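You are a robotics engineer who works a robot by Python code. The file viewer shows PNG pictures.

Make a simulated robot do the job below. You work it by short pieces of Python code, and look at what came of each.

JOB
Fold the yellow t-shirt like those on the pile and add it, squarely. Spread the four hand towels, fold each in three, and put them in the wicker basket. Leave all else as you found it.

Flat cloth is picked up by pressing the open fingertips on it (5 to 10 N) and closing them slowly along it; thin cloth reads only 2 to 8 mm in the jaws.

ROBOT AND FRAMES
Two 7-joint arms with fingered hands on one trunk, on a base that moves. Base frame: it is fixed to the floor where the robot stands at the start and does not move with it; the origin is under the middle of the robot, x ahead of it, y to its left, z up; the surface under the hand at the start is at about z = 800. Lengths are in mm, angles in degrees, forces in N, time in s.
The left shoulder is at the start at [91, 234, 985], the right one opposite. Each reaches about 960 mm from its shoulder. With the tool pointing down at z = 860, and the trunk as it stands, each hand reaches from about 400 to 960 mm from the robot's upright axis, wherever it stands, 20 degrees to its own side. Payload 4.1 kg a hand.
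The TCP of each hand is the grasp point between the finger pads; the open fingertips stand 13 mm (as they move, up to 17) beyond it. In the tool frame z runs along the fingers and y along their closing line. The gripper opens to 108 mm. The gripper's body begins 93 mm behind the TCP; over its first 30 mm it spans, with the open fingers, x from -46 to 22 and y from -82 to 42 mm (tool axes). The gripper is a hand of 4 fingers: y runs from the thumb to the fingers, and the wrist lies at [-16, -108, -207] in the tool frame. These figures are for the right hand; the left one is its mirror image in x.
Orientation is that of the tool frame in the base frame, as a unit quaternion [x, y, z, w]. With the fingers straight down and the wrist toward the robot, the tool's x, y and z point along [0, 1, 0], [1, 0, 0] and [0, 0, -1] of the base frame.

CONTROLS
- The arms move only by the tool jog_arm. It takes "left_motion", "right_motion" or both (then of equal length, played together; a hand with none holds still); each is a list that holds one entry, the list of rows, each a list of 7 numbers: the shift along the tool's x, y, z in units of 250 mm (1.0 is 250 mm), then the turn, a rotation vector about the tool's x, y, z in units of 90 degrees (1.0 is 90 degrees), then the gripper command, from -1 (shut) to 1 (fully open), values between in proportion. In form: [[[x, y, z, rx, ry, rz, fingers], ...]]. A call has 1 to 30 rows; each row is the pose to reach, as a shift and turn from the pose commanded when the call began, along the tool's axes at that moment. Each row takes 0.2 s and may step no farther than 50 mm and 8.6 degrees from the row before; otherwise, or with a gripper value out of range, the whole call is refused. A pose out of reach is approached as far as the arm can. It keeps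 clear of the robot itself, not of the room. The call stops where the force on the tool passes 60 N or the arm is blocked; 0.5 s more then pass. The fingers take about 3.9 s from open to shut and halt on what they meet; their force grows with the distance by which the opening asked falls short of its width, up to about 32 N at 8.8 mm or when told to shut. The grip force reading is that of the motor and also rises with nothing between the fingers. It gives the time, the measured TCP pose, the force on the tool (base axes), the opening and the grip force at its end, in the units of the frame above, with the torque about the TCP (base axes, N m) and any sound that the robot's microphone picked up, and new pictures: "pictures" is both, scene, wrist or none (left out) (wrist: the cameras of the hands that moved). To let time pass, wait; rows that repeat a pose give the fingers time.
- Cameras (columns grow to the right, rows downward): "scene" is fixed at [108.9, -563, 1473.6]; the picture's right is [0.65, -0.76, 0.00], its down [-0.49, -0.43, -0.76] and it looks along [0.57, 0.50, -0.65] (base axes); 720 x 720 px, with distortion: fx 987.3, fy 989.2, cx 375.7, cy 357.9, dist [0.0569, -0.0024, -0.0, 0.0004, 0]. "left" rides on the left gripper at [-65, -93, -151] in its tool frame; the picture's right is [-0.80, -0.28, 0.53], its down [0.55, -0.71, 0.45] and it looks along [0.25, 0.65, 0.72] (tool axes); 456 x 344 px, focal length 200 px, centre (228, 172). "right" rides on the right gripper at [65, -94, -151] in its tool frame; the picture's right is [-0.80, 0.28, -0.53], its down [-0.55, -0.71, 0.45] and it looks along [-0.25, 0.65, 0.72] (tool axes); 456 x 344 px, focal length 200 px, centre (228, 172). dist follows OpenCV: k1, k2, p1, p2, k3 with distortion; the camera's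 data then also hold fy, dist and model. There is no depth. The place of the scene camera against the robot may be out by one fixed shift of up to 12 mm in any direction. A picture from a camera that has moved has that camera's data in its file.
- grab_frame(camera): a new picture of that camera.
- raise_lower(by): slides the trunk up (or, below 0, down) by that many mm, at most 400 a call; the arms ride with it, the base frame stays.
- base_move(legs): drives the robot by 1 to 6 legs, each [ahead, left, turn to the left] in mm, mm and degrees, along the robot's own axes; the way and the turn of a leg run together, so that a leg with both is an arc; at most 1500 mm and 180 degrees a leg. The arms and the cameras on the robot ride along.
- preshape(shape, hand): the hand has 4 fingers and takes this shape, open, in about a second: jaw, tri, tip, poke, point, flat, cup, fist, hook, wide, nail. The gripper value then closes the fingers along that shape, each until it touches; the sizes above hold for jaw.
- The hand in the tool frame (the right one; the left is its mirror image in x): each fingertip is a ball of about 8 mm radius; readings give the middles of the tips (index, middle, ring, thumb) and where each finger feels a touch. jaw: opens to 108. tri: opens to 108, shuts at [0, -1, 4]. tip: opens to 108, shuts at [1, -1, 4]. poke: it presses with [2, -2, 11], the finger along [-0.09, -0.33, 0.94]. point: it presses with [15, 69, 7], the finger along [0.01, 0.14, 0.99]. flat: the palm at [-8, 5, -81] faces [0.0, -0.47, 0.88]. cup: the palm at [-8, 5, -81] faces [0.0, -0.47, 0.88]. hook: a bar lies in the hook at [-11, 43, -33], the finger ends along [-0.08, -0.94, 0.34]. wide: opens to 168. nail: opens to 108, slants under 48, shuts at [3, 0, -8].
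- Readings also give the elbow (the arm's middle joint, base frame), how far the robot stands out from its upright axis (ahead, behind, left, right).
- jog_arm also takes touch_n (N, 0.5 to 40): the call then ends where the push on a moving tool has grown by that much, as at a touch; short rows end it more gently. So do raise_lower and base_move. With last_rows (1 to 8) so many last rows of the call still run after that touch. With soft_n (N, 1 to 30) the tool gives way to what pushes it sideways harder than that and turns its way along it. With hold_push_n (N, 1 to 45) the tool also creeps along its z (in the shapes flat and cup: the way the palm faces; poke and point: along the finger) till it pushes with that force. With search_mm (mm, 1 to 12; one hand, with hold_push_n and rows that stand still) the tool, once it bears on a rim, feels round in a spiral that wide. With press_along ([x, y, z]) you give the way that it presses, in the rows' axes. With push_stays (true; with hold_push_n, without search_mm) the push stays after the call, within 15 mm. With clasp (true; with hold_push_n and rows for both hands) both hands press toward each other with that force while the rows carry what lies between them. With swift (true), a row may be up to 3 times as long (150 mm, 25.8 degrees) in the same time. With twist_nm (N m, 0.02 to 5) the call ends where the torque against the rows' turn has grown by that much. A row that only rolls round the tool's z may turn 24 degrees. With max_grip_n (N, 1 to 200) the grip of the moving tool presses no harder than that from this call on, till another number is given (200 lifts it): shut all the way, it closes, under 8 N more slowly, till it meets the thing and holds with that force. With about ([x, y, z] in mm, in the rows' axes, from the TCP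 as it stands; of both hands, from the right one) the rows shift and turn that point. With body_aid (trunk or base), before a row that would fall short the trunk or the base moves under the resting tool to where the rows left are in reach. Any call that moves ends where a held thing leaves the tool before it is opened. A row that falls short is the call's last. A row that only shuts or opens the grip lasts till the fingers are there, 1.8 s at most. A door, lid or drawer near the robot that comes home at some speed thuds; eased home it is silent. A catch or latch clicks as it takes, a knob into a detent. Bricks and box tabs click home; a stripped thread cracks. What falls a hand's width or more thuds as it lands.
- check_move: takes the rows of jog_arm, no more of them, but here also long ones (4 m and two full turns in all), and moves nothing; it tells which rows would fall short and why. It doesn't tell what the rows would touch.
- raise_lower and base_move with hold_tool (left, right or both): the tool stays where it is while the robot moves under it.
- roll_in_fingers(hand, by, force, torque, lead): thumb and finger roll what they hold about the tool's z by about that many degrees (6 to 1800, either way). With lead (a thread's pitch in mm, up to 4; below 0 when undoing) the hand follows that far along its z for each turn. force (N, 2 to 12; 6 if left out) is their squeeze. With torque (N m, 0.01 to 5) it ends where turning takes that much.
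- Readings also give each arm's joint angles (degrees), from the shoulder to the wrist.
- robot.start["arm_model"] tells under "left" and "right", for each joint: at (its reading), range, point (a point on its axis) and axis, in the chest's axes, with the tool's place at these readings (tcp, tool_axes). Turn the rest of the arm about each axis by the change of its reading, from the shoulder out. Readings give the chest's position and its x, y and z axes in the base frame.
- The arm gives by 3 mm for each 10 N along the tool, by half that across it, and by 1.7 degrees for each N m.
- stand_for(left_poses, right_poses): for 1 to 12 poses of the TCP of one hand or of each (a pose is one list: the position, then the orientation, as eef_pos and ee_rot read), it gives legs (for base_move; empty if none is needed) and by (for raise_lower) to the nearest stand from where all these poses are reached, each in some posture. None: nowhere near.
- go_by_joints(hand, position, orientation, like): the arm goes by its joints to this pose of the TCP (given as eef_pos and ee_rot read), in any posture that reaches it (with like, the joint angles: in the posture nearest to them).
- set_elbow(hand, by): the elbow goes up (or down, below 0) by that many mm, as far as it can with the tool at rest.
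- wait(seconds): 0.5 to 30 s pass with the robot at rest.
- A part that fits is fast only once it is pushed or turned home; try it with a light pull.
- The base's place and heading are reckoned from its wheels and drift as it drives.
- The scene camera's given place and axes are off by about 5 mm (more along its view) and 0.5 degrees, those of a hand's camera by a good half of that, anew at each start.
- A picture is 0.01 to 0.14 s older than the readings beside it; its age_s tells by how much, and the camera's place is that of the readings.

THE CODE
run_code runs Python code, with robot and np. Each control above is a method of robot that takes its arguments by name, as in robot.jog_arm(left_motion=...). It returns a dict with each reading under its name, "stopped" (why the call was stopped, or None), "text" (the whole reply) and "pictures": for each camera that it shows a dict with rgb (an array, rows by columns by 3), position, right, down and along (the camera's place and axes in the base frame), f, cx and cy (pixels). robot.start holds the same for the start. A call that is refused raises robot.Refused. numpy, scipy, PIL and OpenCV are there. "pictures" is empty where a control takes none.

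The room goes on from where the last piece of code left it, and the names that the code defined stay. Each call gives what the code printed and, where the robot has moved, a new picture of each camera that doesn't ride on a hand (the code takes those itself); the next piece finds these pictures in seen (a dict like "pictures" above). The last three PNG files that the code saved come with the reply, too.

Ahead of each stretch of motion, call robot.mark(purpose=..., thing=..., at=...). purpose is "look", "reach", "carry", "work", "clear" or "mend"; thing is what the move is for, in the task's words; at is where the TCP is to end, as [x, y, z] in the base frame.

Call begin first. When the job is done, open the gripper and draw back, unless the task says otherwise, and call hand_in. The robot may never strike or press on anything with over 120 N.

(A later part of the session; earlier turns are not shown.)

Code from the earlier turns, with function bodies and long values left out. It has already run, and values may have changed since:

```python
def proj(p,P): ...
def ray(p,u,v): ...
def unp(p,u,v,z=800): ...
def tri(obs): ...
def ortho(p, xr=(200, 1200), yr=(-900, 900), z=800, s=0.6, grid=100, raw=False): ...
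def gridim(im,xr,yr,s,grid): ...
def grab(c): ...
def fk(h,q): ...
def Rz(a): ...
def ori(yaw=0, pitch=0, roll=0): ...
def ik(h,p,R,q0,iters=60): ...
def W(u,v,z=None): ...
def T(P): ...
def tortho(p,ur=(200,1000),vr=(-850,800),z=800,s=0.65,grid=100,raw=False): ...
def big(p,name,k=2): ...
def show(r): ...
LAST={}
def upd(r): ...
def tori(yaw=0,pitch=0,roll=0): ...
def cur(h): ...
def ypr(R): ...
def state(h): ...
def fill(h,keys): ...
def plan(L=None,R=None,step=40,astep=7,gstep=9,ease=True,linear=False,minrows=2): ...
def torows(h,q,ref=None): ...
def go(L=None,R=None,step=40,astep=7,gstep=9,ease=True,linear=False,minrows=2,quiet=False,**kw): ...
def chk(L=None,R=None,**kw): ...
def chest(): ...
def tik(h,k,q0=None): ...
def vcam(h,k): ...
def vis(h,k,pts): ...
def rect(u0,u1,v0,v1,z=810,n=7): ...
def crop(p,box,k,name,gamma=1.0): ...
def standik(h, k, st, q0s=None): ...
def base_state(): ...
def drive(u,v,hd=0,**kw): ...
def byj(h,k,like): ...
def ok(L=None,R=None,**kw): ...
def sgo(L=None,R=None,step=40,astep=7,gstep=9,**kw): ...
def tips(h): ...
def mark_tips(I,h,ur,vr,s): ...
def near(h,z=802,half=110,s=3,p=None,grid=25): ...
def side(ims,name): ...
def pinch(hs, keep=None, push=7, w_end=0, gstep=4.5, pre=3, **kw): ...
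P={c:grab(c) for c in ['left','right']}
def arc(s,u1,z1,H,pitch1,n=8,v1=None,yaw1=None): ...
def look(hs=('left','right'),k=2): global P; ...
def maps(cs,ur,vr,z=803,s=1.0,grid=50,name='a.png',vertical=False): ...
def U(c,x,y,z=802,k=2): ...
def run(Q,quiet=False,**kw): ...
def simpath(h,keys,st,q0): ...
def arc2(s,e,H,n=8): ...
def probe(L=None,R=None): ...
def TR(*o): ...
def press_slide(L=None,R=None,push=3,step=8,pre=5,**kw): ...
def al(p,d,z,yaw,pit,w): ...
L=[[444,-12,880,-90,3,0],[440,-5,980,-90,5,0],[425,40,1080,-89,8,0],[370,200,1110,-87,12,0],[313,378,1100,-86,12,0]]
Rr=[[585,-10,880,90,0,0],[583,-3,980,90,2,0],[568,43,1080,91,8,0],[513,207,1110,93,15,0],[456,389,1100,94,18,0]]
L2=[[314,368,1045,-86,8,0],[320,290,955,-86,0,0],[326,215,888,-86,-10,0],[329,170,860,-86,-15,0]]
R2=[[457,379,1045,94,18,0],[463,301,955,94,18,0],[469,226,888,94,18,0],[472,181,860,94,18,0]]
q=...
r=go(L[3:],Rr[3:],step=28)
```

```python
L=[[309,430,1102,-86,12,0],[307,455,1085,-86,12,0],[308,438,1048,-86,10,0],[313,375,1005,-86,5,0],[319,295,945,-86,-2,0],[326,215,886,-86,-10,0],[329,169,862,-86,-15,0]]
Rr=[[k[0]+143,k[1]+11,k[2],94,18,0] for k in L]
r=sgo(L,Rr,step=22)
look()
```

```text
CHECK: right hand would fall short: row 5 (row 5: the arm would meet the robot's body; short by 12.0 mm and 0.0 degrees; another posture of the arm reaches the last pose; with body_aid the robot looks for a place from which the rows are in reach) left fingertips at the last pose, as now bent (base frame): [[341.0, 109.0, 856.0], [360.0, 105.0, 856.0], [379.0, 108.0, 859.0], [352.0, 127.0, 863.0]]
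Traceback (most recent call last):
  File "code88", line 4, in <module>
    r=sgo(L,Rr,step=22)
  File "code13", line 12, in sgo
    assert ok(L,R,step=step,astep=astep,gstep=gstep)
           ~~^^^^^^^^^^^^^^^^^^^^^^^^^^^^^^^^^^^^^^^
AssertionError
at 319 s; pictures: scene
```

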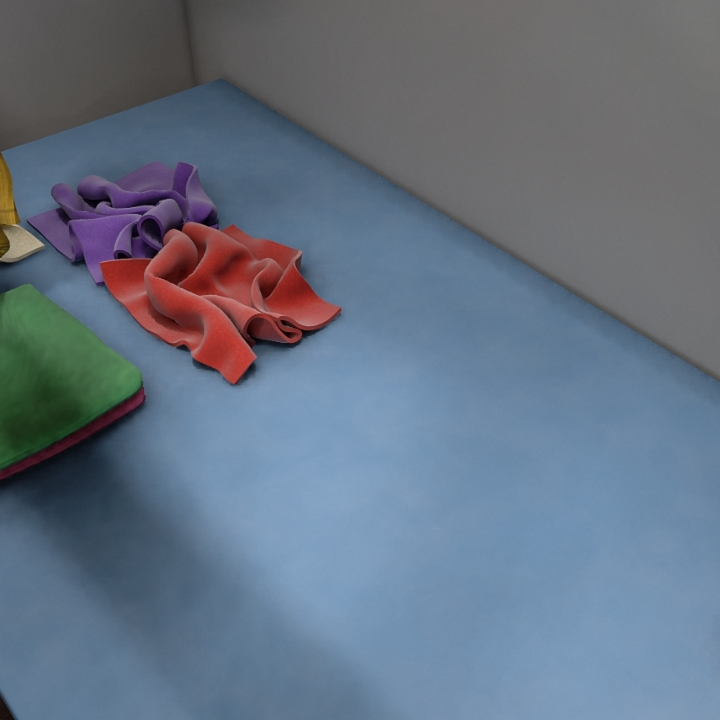

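```python
L=[[309,425,1102,-86,12,0],[308,445,1085,-86,12,0],[309,430,1048,-86,10,0],[313,370,1005,-86,5,0],[319,292,945,-86,-2,0],[326,213,886,-86,-10,0],[329,169,862,-86,-15,0]]
Rr=[[k[0]+143,k[1]+11,k[2],94,p,0] for k,p in zip(L,[28,32,32,28,22,18,18])]
r=sgo(L,Rr,step=22)
look()
```

```text
t 323.5 stopped None
  left uvz [328.6 169.1 864.1] F [2.0, -0.2, 4.0] w 3.1 gf 19.6 q [  1  45 -49 128  38 -72 -28] elb [ 101.  463. 1120.]
  right uvz [470.1 179.7 862.2] F [0.4, 1.7, 1.8] w 7.6 gf 19.7 q [  63   12 -106   81   75   -2  -12] elb [ 420. -256. 1228.]
at 324 s; pictures: scene, l.png, r.png
```

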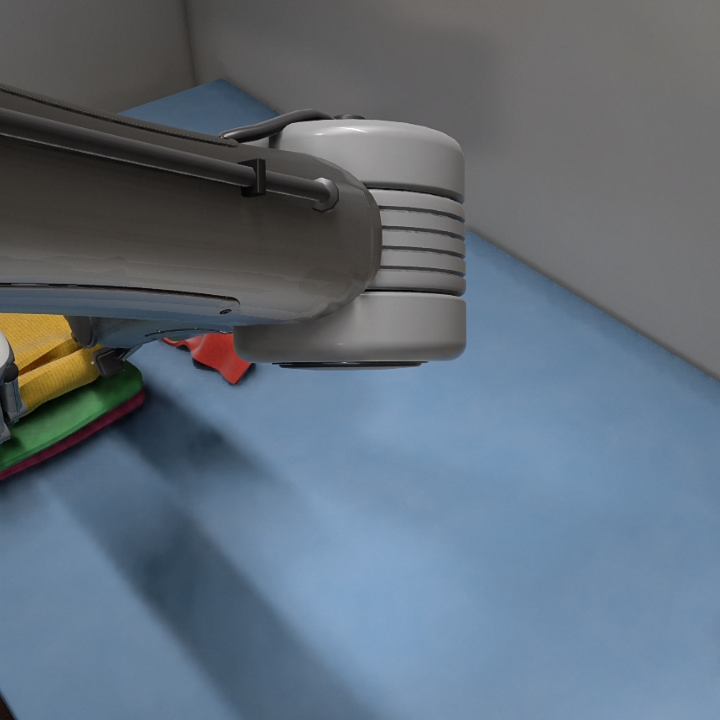

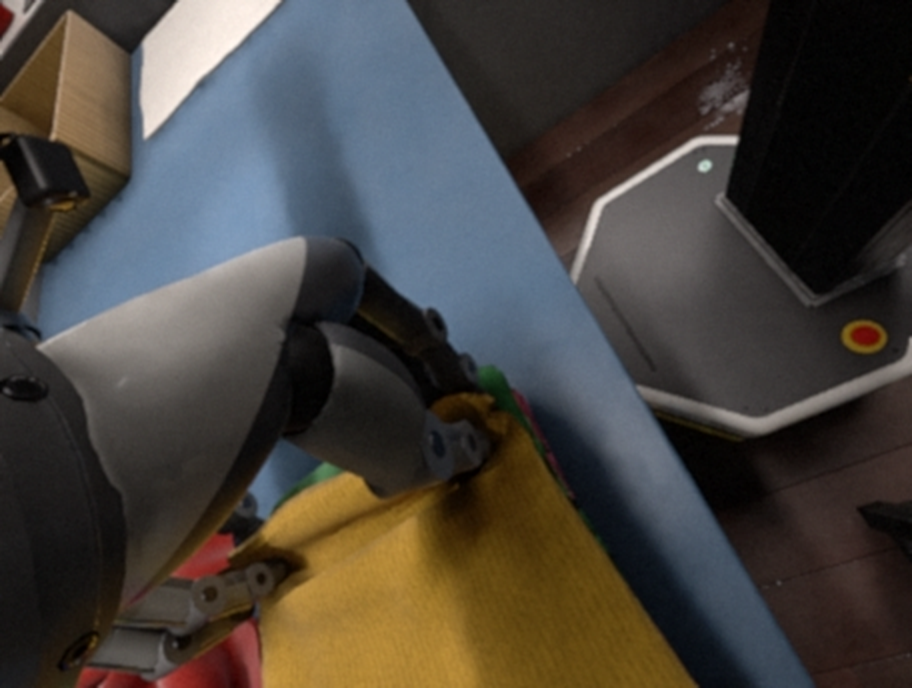

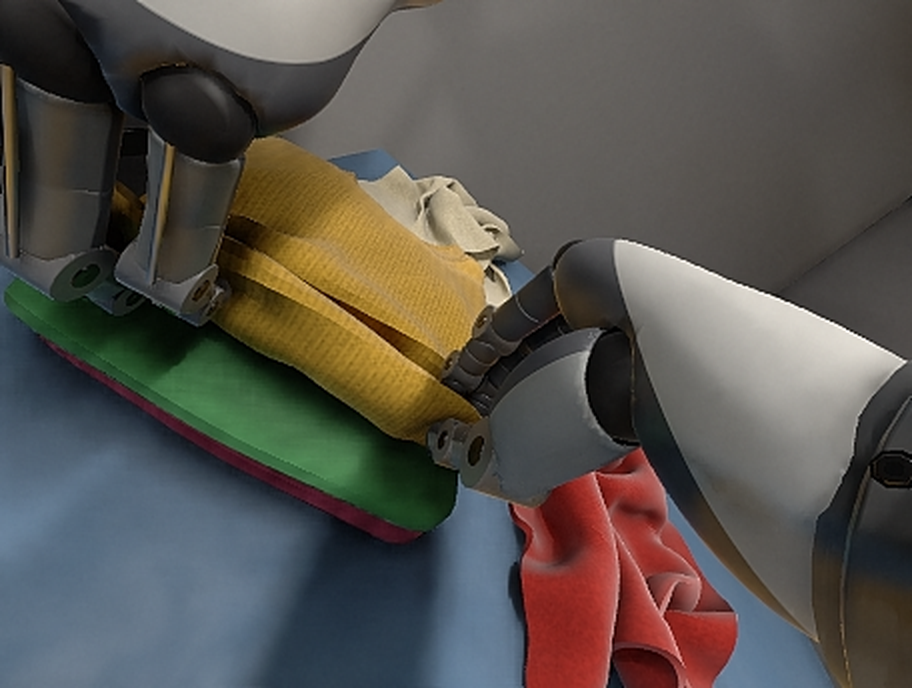

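```python
L=[[329,157,866,-86,-14,0,0],[330,142,868,-86,-8,0,30],[332,135,900,-86,-4,0,40],[400,60,1000,-70,0,0,44]]
Rr=[[472,168,865,94,17,0,0],[473,153,867,94,10,0,30],[476,140,900,94,6,0,40],[560,-150,1000,70,-5,0,44]]
robot.mark(purpose='clear',thing='yellow t-shirt on the pile',at=list(W(*L[-1][:3])))
r=sgo(L[:3],Rr[:3],step=[8,10,18],gstep=7)
r=sgo([[370,230,1000,-75,-10,0,44],[450,330,1040,-58,-26,0,44]],[[530,20,970,85,0,0,44],[520,-150,1020,75,-10,0,44]])
look()
maps(['scene','left','right'],(250,550),(90,450),z=850,s=1.25,grid=25)
```

```text
t 326.5 stopped None
  left uvz [333.  134.3 898.9] F [1.4, -1.6, -2.0] w 37.0 gf 0.1 q [  1  46 -45 132  48 -66 -30] elb [ 100.  472. 1128.]
  right uvz [476.4 139.5 900.3] F [0.6, 1.5, -0.1] w 37.8 gf 0.1 q [ 63  18 -97  91  60 -23   0] elb [ 426. -294. 1241.]
t 329.1 stopped None
  left uvz [ 448.9  330.5 1039.6] F [-1.1, -3.1, 1.3] w 42.0 gf 0.1 q [ 16  64 -27 129  66 -86  -6] elb [ 178.  545. 1248.]
  right uvz [ 521.  -149.8 1020.4] F [1.1, 1.4, 0.1] w 42.3 gf 0.0 q [ 71  57 -97 121  64 -38  12] elb [ 383. -506. 1389.]
at 329 s; pictures: scene, l.png, r.png, a.png
```

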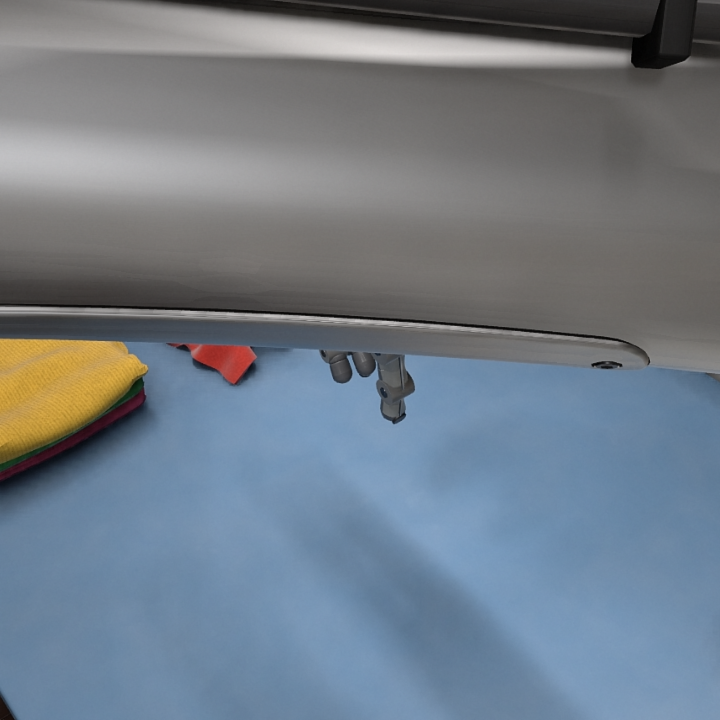

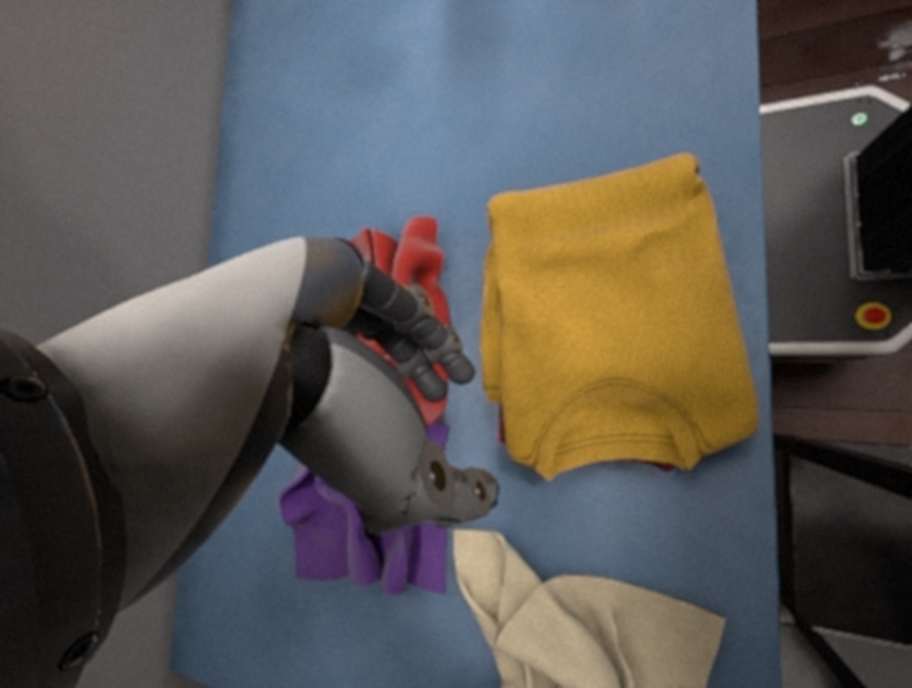

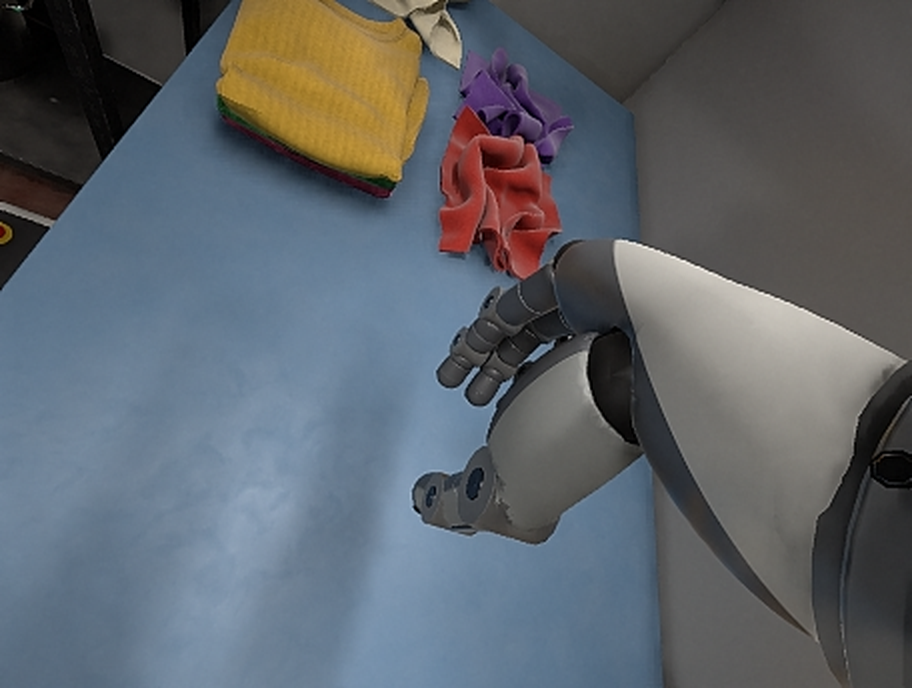

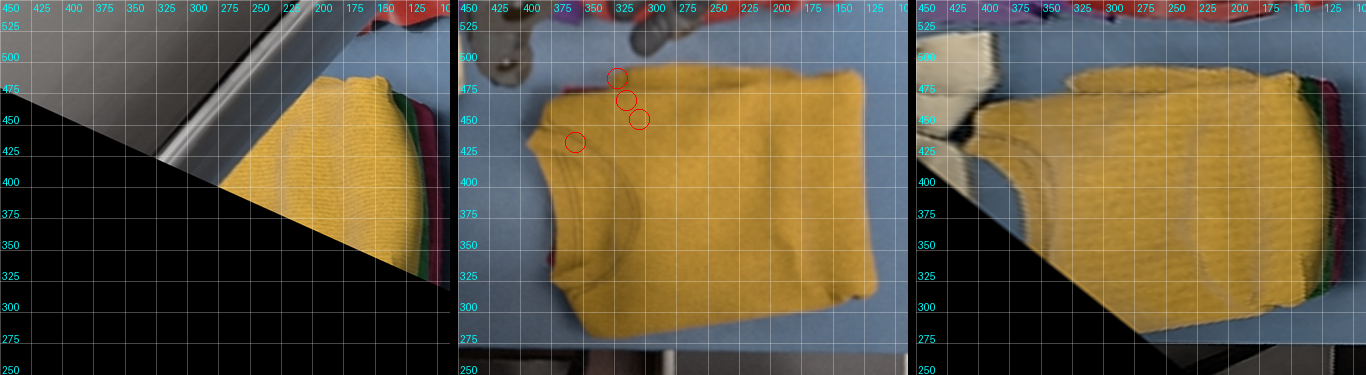

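```python
look(['left','right'])
print(state('left'),state('right'),base_state())
from PIL import Image
Image.fromarray(P['scene']['rgb']).save('s.png')
```

```text
[ 4.48868909e+02  3.30524239e+02  1.03960000e+03 -5.76650536e+01
 -2.58700246e+01 -6.65190243e-02  4.40000000e+01] [ 5.21047864e+02 -1.49791999e+02  1.02040000e+03  7.49006122e+01
 -1.00851881e+01 -3.14490350e-02  4.40000000e+01] [-2.53144537e+00 -2.84339899e+01 -3.30593205e-01  1.40950000e+03]
at 329 s; pictures: l.png, r.png, s.png
```

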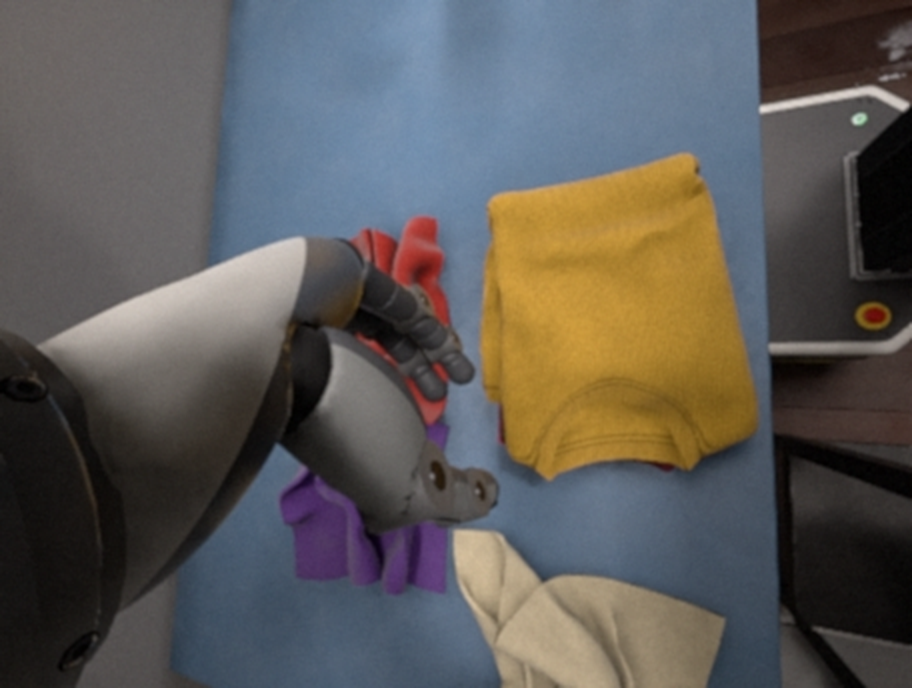

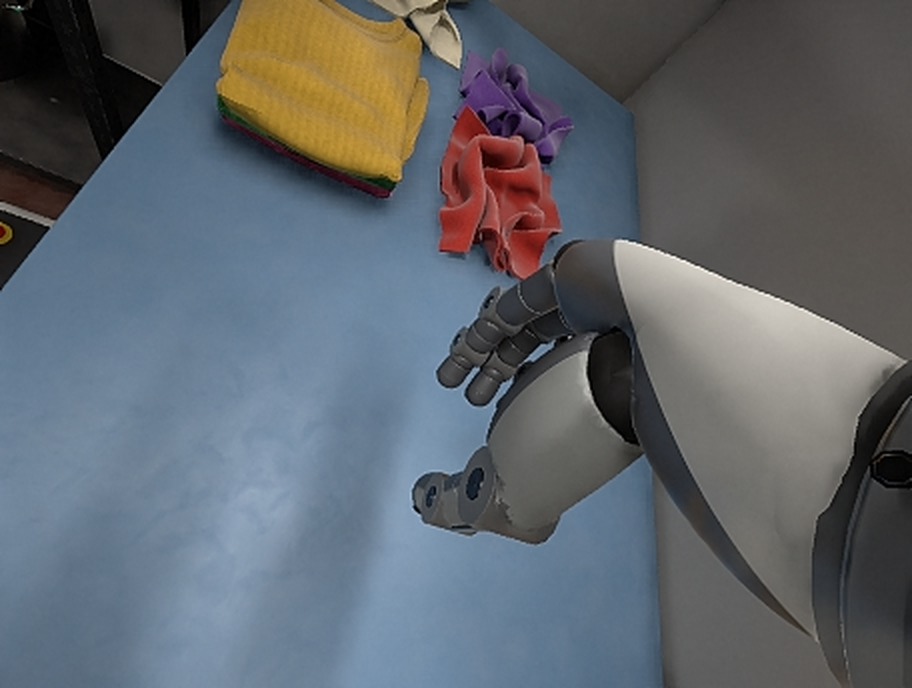

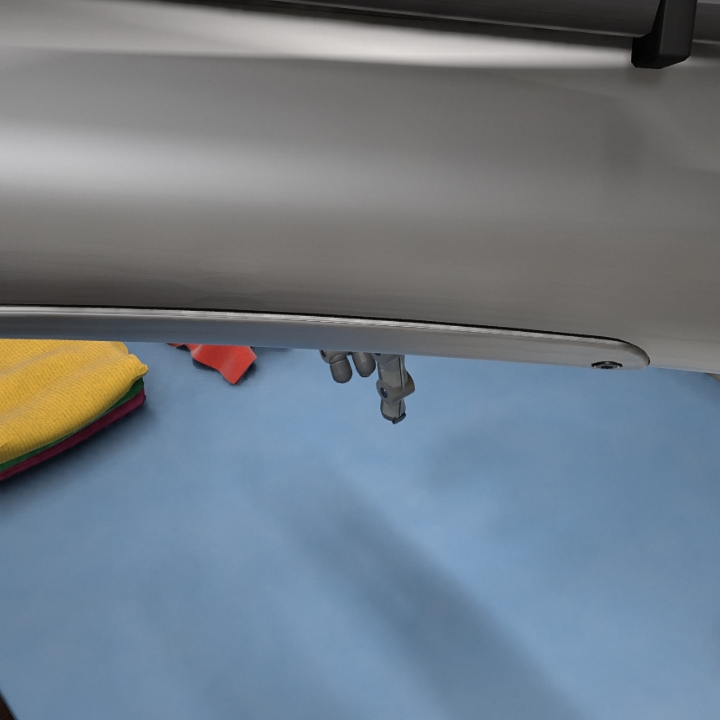

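```python
st=robot.start['pictures']
print(st.keys())
ims=[Image.fromarray(st[c]['rgb']) for c in st]
side([im.resize((im.width*(1 if im.width>500 else 2),im.height*(1 if im.width>500 else 2))) for im in ims][:2],'a.png')
ims[-1].resize((912,688)).save('b.png')
maps(['left','right'],(250,850),(50,730),s=1.2,name='c.png')
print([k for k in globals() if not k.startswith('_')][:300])
```

```text
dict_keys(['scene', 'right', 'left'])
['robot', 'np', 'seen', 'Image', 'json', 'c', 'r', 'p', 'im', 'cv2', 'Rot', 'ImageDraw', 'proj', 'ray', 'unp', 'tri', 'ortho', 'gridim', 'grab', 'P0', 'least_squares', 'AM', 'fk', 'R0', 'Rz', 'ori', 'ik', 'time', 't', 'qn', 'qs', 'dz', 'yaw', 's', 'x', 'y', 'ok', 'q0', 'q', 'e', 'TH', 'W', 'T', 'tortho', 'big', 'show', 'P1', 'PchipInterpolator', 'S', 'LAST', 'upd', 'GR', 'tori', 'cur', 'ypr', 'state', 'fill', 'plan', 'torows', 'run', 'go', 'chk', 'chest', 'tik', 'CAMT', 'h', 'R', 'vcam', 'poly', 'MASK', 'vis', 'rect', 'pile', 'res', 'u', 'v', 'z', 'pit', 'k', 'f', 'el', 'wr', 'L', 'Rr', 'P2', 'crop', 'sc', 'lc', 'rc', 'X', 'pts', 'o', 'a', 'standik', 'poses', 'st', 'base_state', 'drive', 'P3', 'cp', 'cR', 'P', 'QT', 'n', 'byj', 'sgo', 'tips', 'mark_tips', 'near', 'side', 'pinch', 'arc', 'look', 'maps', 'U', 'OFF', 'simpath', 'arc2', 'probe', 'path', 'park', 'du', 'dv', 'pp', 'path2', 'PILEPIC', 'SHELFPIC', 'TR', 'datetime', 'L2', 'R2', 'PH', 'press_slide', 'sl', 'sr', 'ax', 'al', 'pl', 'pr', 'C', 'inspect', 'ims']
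at 329 s; pictures: a.png, b.png, c.png
```

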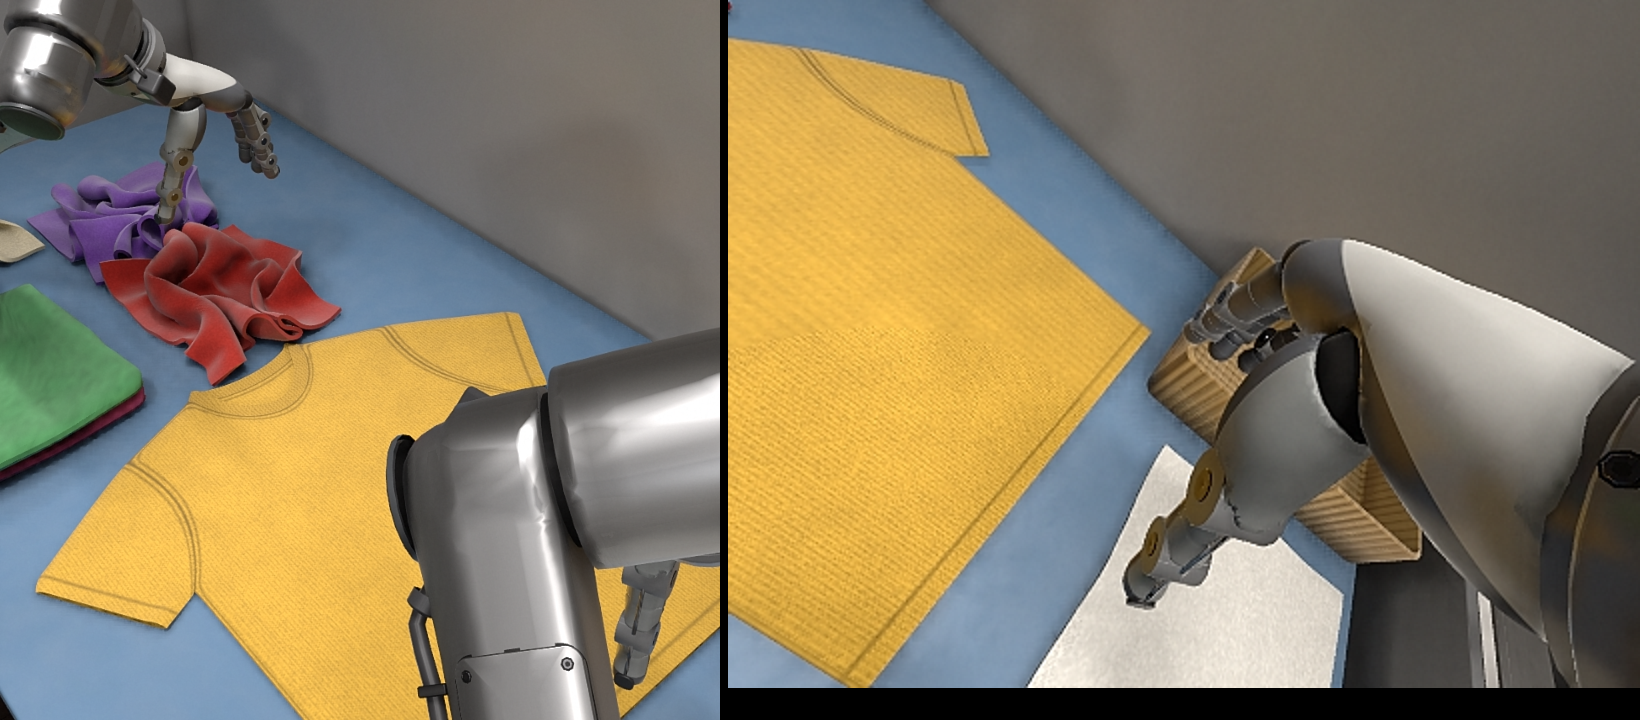

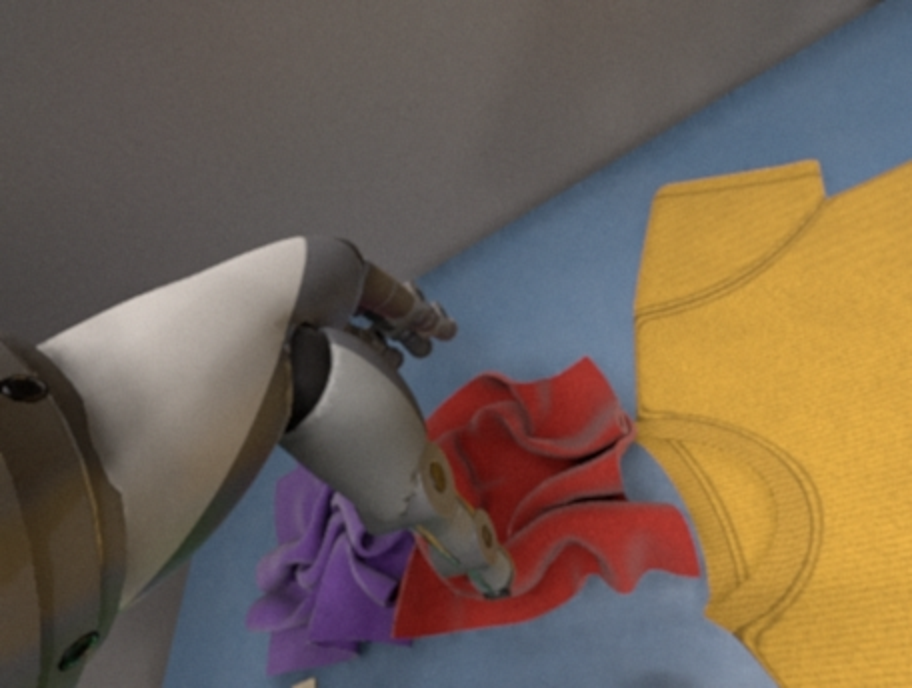

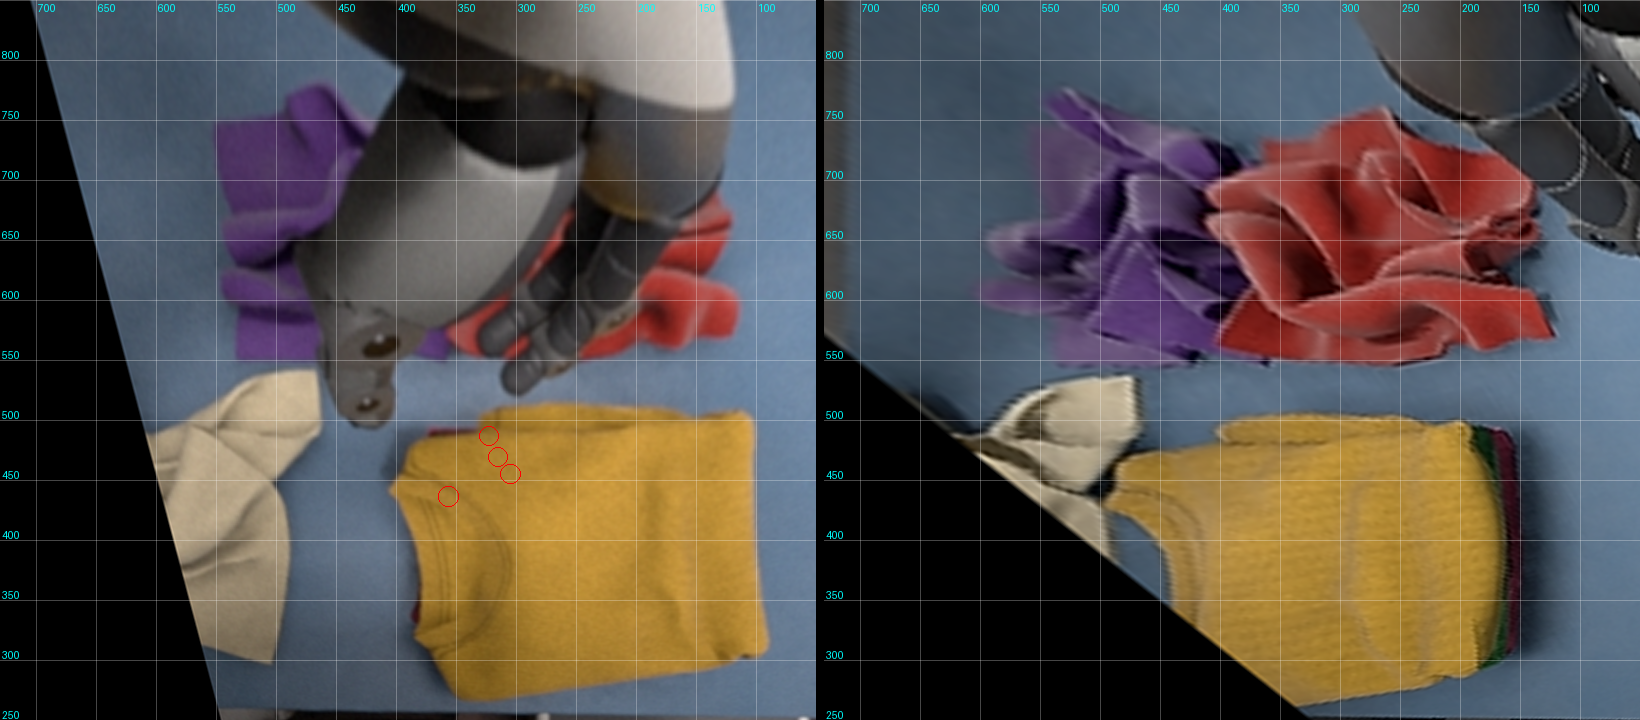

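```python
robot.mark(purpose='reach',thing='red hand towel, near corners',at=list(W(570,245,815)))
L=[[545,372,1045,-50,-4,0,44]]; R=[[545,110,1045,48,-2,0,44]]
sgo(L,R)
r=upd(robot.raise_lower(by=-125)); show(r)
look()
side([near('left',z=808,half=110,s=3,p=P['left']),near('right',z=804,half=110,s=3,p=P['right'])],'a.png')
```

```text
t 331.2 stopped None
  left uvz [ 545.8  371.8 1044.4] F [0.8, -1.8, -0.2] w 42.0 gf 0.0 q [ 12  62 -14 113  76 -68 -20] elb [ 165.  543. 1236.]
  right uvz [ 543.7  110.9 1044.9] F [0.5, -0.1, 1.3] w 42.3 gf 0.1 q [ 67  23 -85 106  37 -61  59] elb [ 443. -316. 1286.]
t 333.3 stopped None
  left uvz [545.4 371.3 919.8] F [1.2, -1.1, 0.9] w 42.0 gf 0.1 q [ 12  62 -14 113  75 -68 -20] elb [ 165.  542. 1110.]
  right uvz [543.9 110.5 920.5] F [-0.4, 2.1, 0.7] w 42.3 gf 0.1 q [ 67  23 -85 106  37 -60  59] elb [ 443. -315. 1162.]
at 333 s; pictures: scene, l.png, r.png, a.png
```

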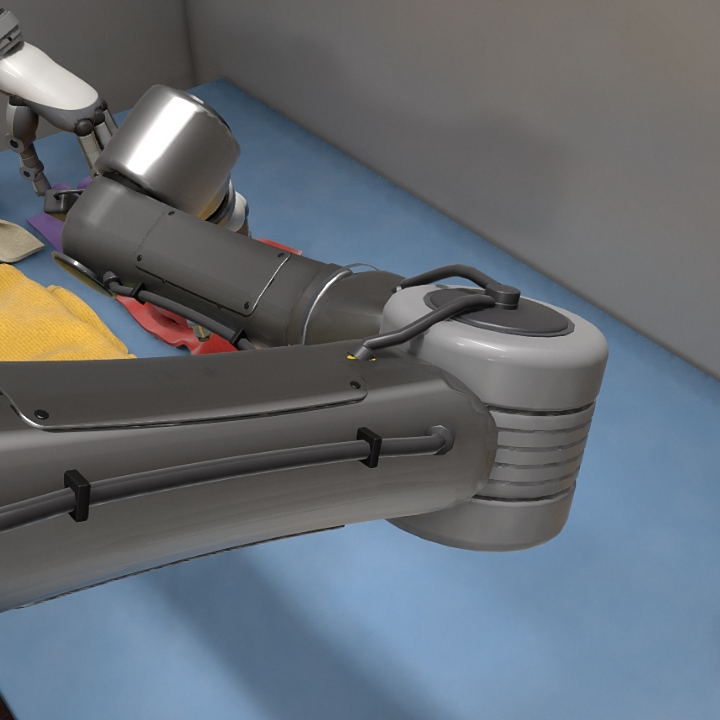

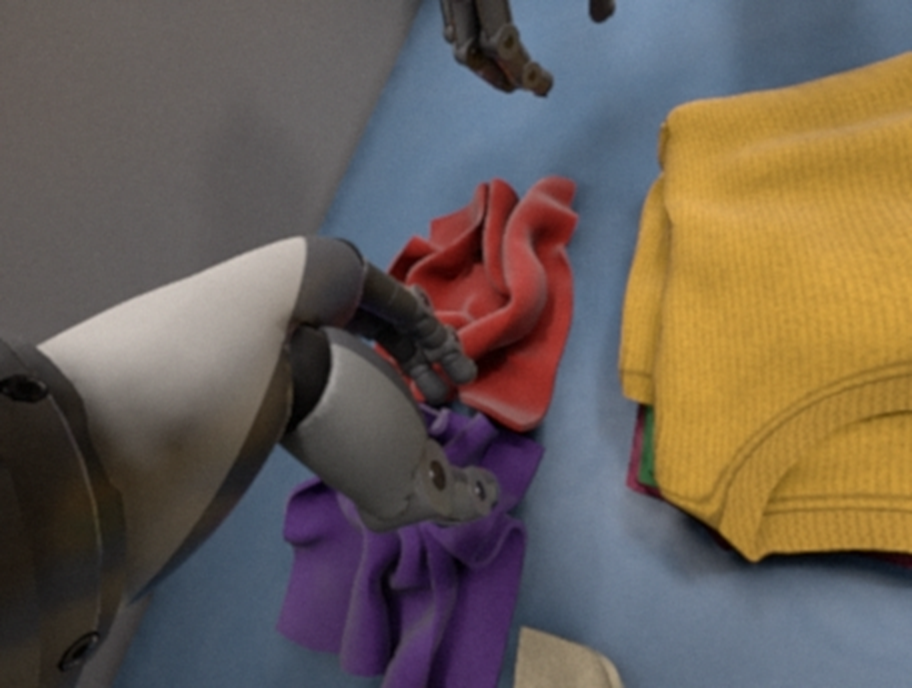

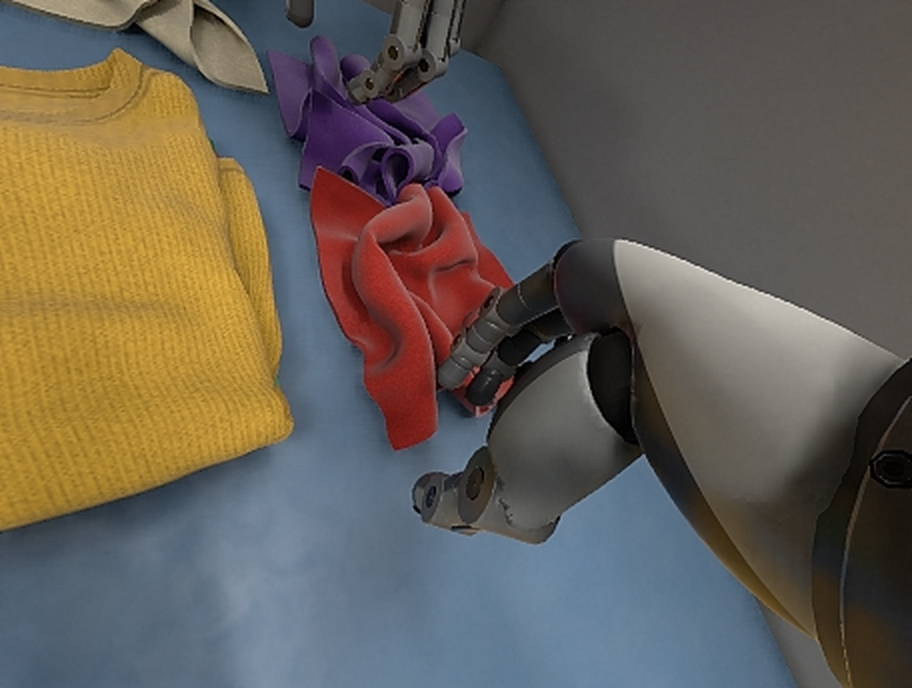

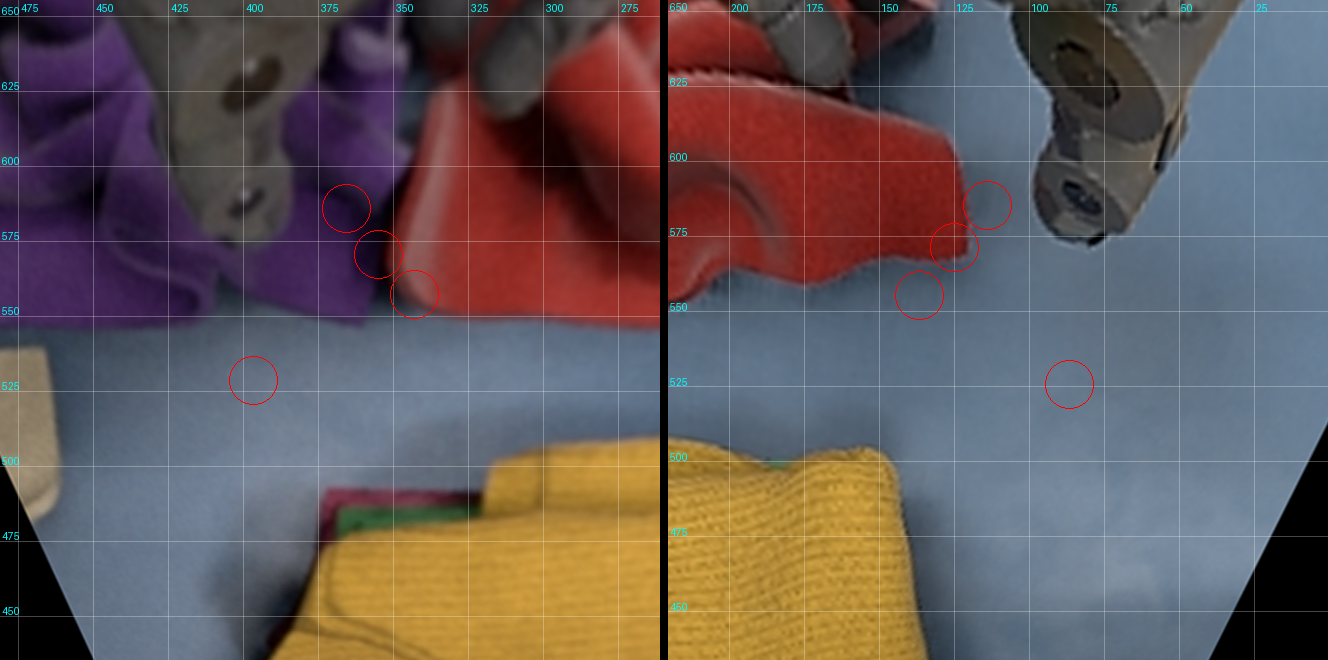

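```python
print(TR(('right',318,167),('left',530,428)), TR(('right',394,450),('left',574,180)), TR(('right',300,185),('left',543,447)))
print(TR(('right',362,366),('left',578,216)))
crop(P['left'],(190,70,320,260),5,'a.png',0.8); crop(P['right'],(130,50,270,240),5,'b.png',0.8)
side([Image.open('a.png'),Image.open('b.png')],'a.png')
```

```text
(array([551., 353., 834.]), array([2.2, 2.2])) (array([569., 120., 804.]), array([0.1, 0.1])) (array([547., 360., 806.]), array([1., 1.]))
(array([550., 180., 826.]), array([0.8, 0.8]))
at 333 s; pictures: b.png, a.png
```

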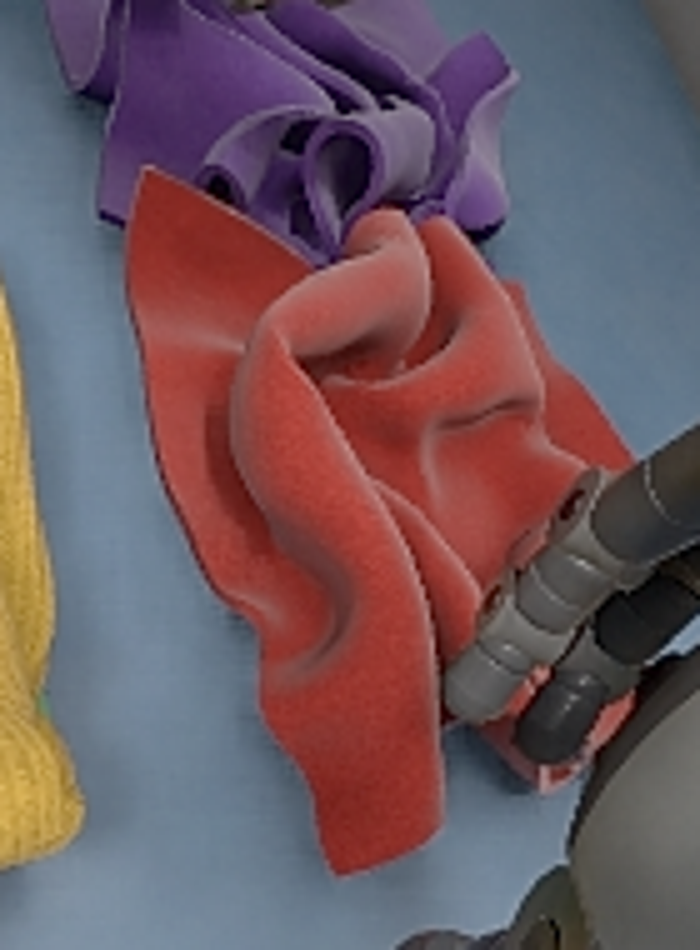

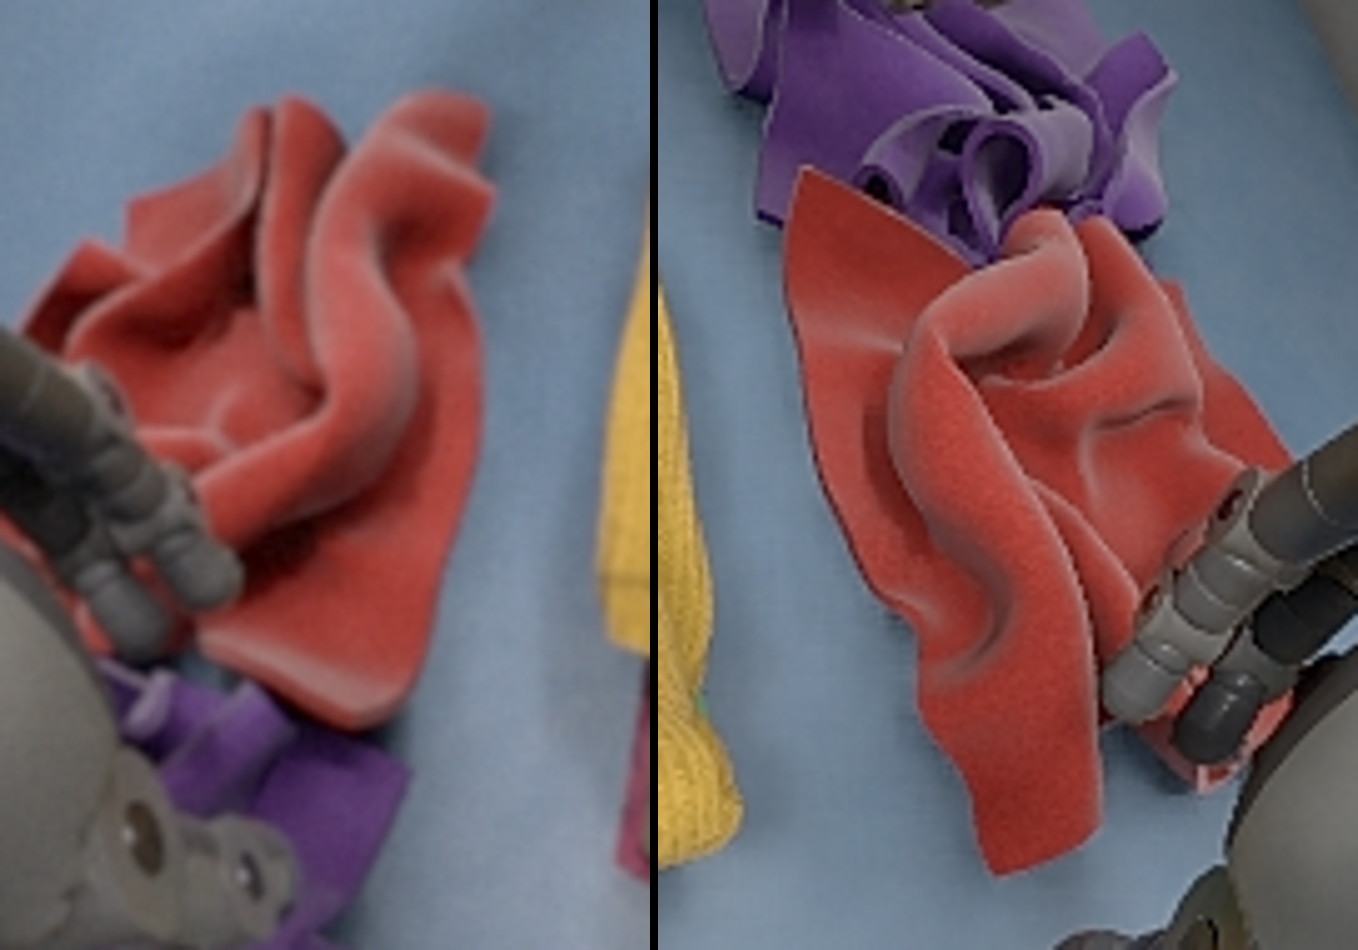

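```python
L=[[565,347,870,-78,0,0,44],[566,346,824,-80,0,0,44],[566,346,824,-80,0,0,0],[566,346,824,-80,0,0,0]]
R=[[580,138,880,76,2,0,40],[583,143,845,80,2,0,40],[583,143,820,80,2,0,40],[583,143,820,80,2,0,40]]
sgo(L,R,step=[30,20,15,10],gstep=5.5,max_grip_n=18)
r=pinch(['right'],keep={'right':-1},push=7,max_grip_n=18)
look()
print(tips('left').round(),tips('right').round())
```

```text
t 337.8 stopped None
  left uvz [566.4 346.2 823.7] F [1.6, -0.4, 0.7] w 5.9 gf 18.4 q [ 21  53 -22  92  89 -73 -63] elb [ 220.  498. 1073.]
  right uvz [583.5 142.8 820.7] F [1.1, 1.2, 5.1] w 38.4 gf 0.0 q [ 71  16 -96  81  67 -26   9] elb [ 449. -263. 1167.]
t 341.1 stopped None
  left uvz [566.3 345.8 823.7] F [1.1, -3.6, 0.1] w 2.5 gf 18.0 q [ 21  53 -22  92  89 -73 -63] elb [ 220.  498. 1073.]
  right uvz [580.4 127.5 817.5] F [2.5, 5.1, 8.2] w 15.1 gf 18.1 q [ 70  18 -96  84  66 -26  10] elb [ 448. -279. 1164.]
['left_fingertips: [[-9.2, 8.8, 3.7], [10.2, 6.8, 2.4], [27.9, 2.8, 0.2], [-1.1, -7.3, 1.8]]', 'right_fingertips: [[7.9, 15.2, 3.7], [-8.9, 16.2, 3.1], [-28.4, 13.2, 1.0], [1.7, -4.0, -0.1]]']
[[559. 335. 820.]
 [578. 341. 821.]
 [594. 348. 824.]
 [564. 353. 822.]] [[575. 144. 814.]
 [592. 142. 815.]
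 [611. 136. 817.]
 [578. 124. 817.]]
at 341 s; pictures: scene, l.png, r.png
```

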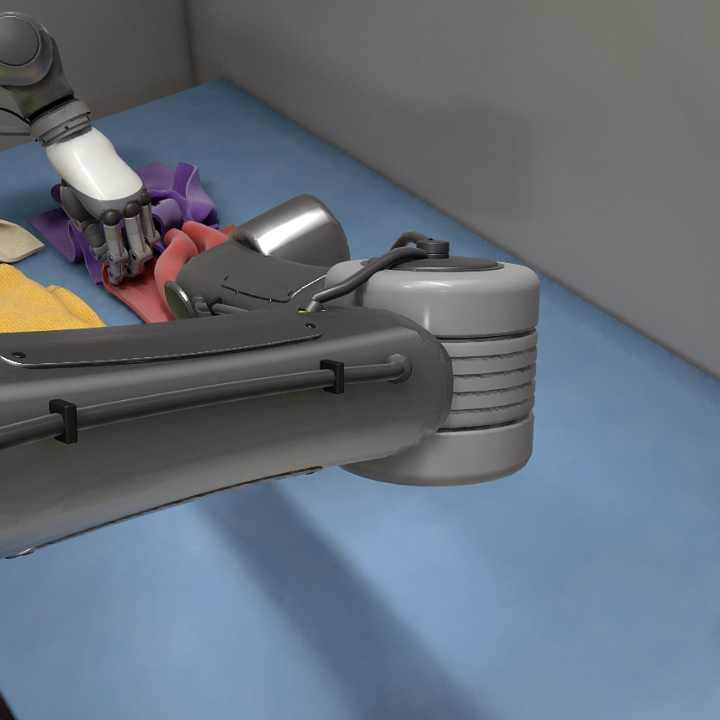

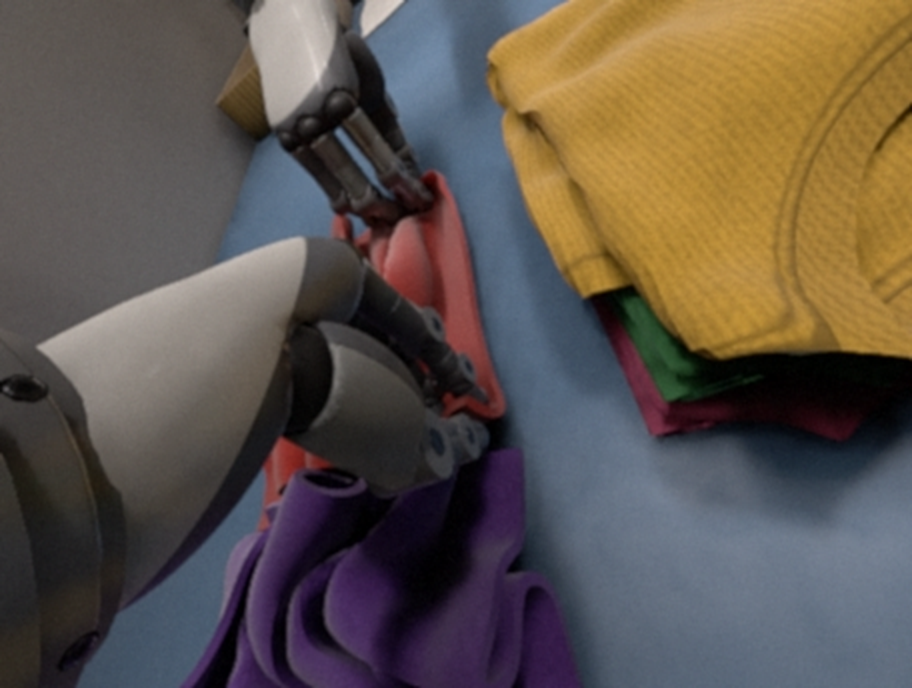

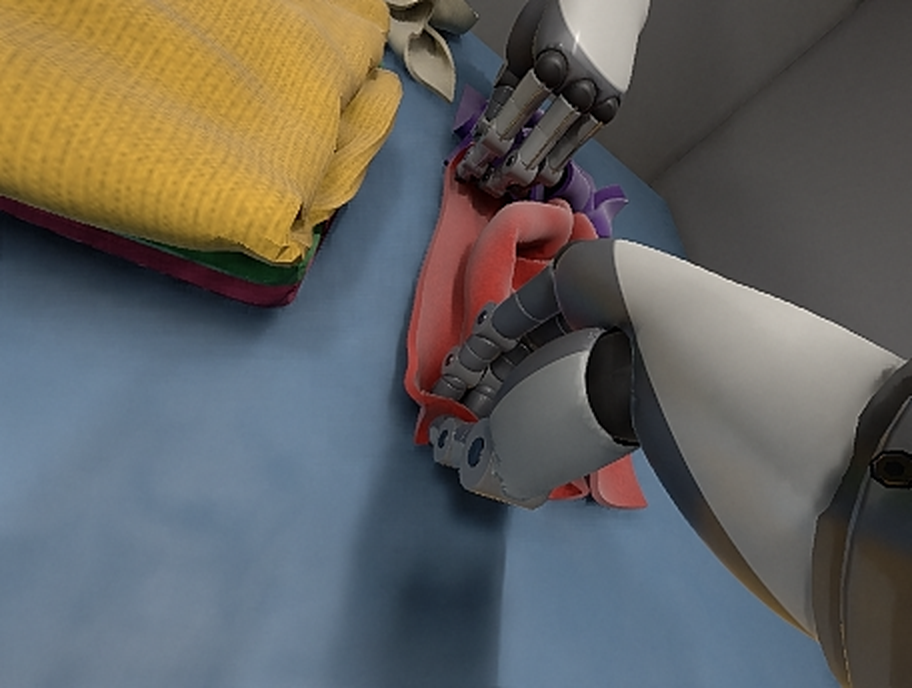

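```python
robot.mark(purpose='work',thing='red hand towel: lift by two corners to spread it',at=list(W(720,-10,1230)))
L=[[572,345,880,-80,0,0],[610,315,1020,-72,5,0],[680,200,1170,-65,12,0],[720,105,1235,-60,15,0]]
R=[[584,124,878,80,2,0],[612,92,1020,72,5,0],[680,-26,1170,65,12,0],[720,-123,1235,60,15,0]]
sgo(L,R,step=[18,35,40,40])
look()
```

```text
t 345.2 stopped None
  left uvz [ 720.6  103.  1234.8] F [0.6, -1.6, -2.8] w 0.0 gf 17.4 q [ 63  45 -24  97  83 -76  -6] elb [ 410.  405. 1219.]
  right uvz [ 720.  -122.9 1237.7] F [0.9, 2.0, -0.2] w 6.2 gf 17.7 q [ 90  60 -70  97 106 -44  -6] elb [ 388. -488. 1383.]
at 345 s; pictures: scene, l.png, r.png
```

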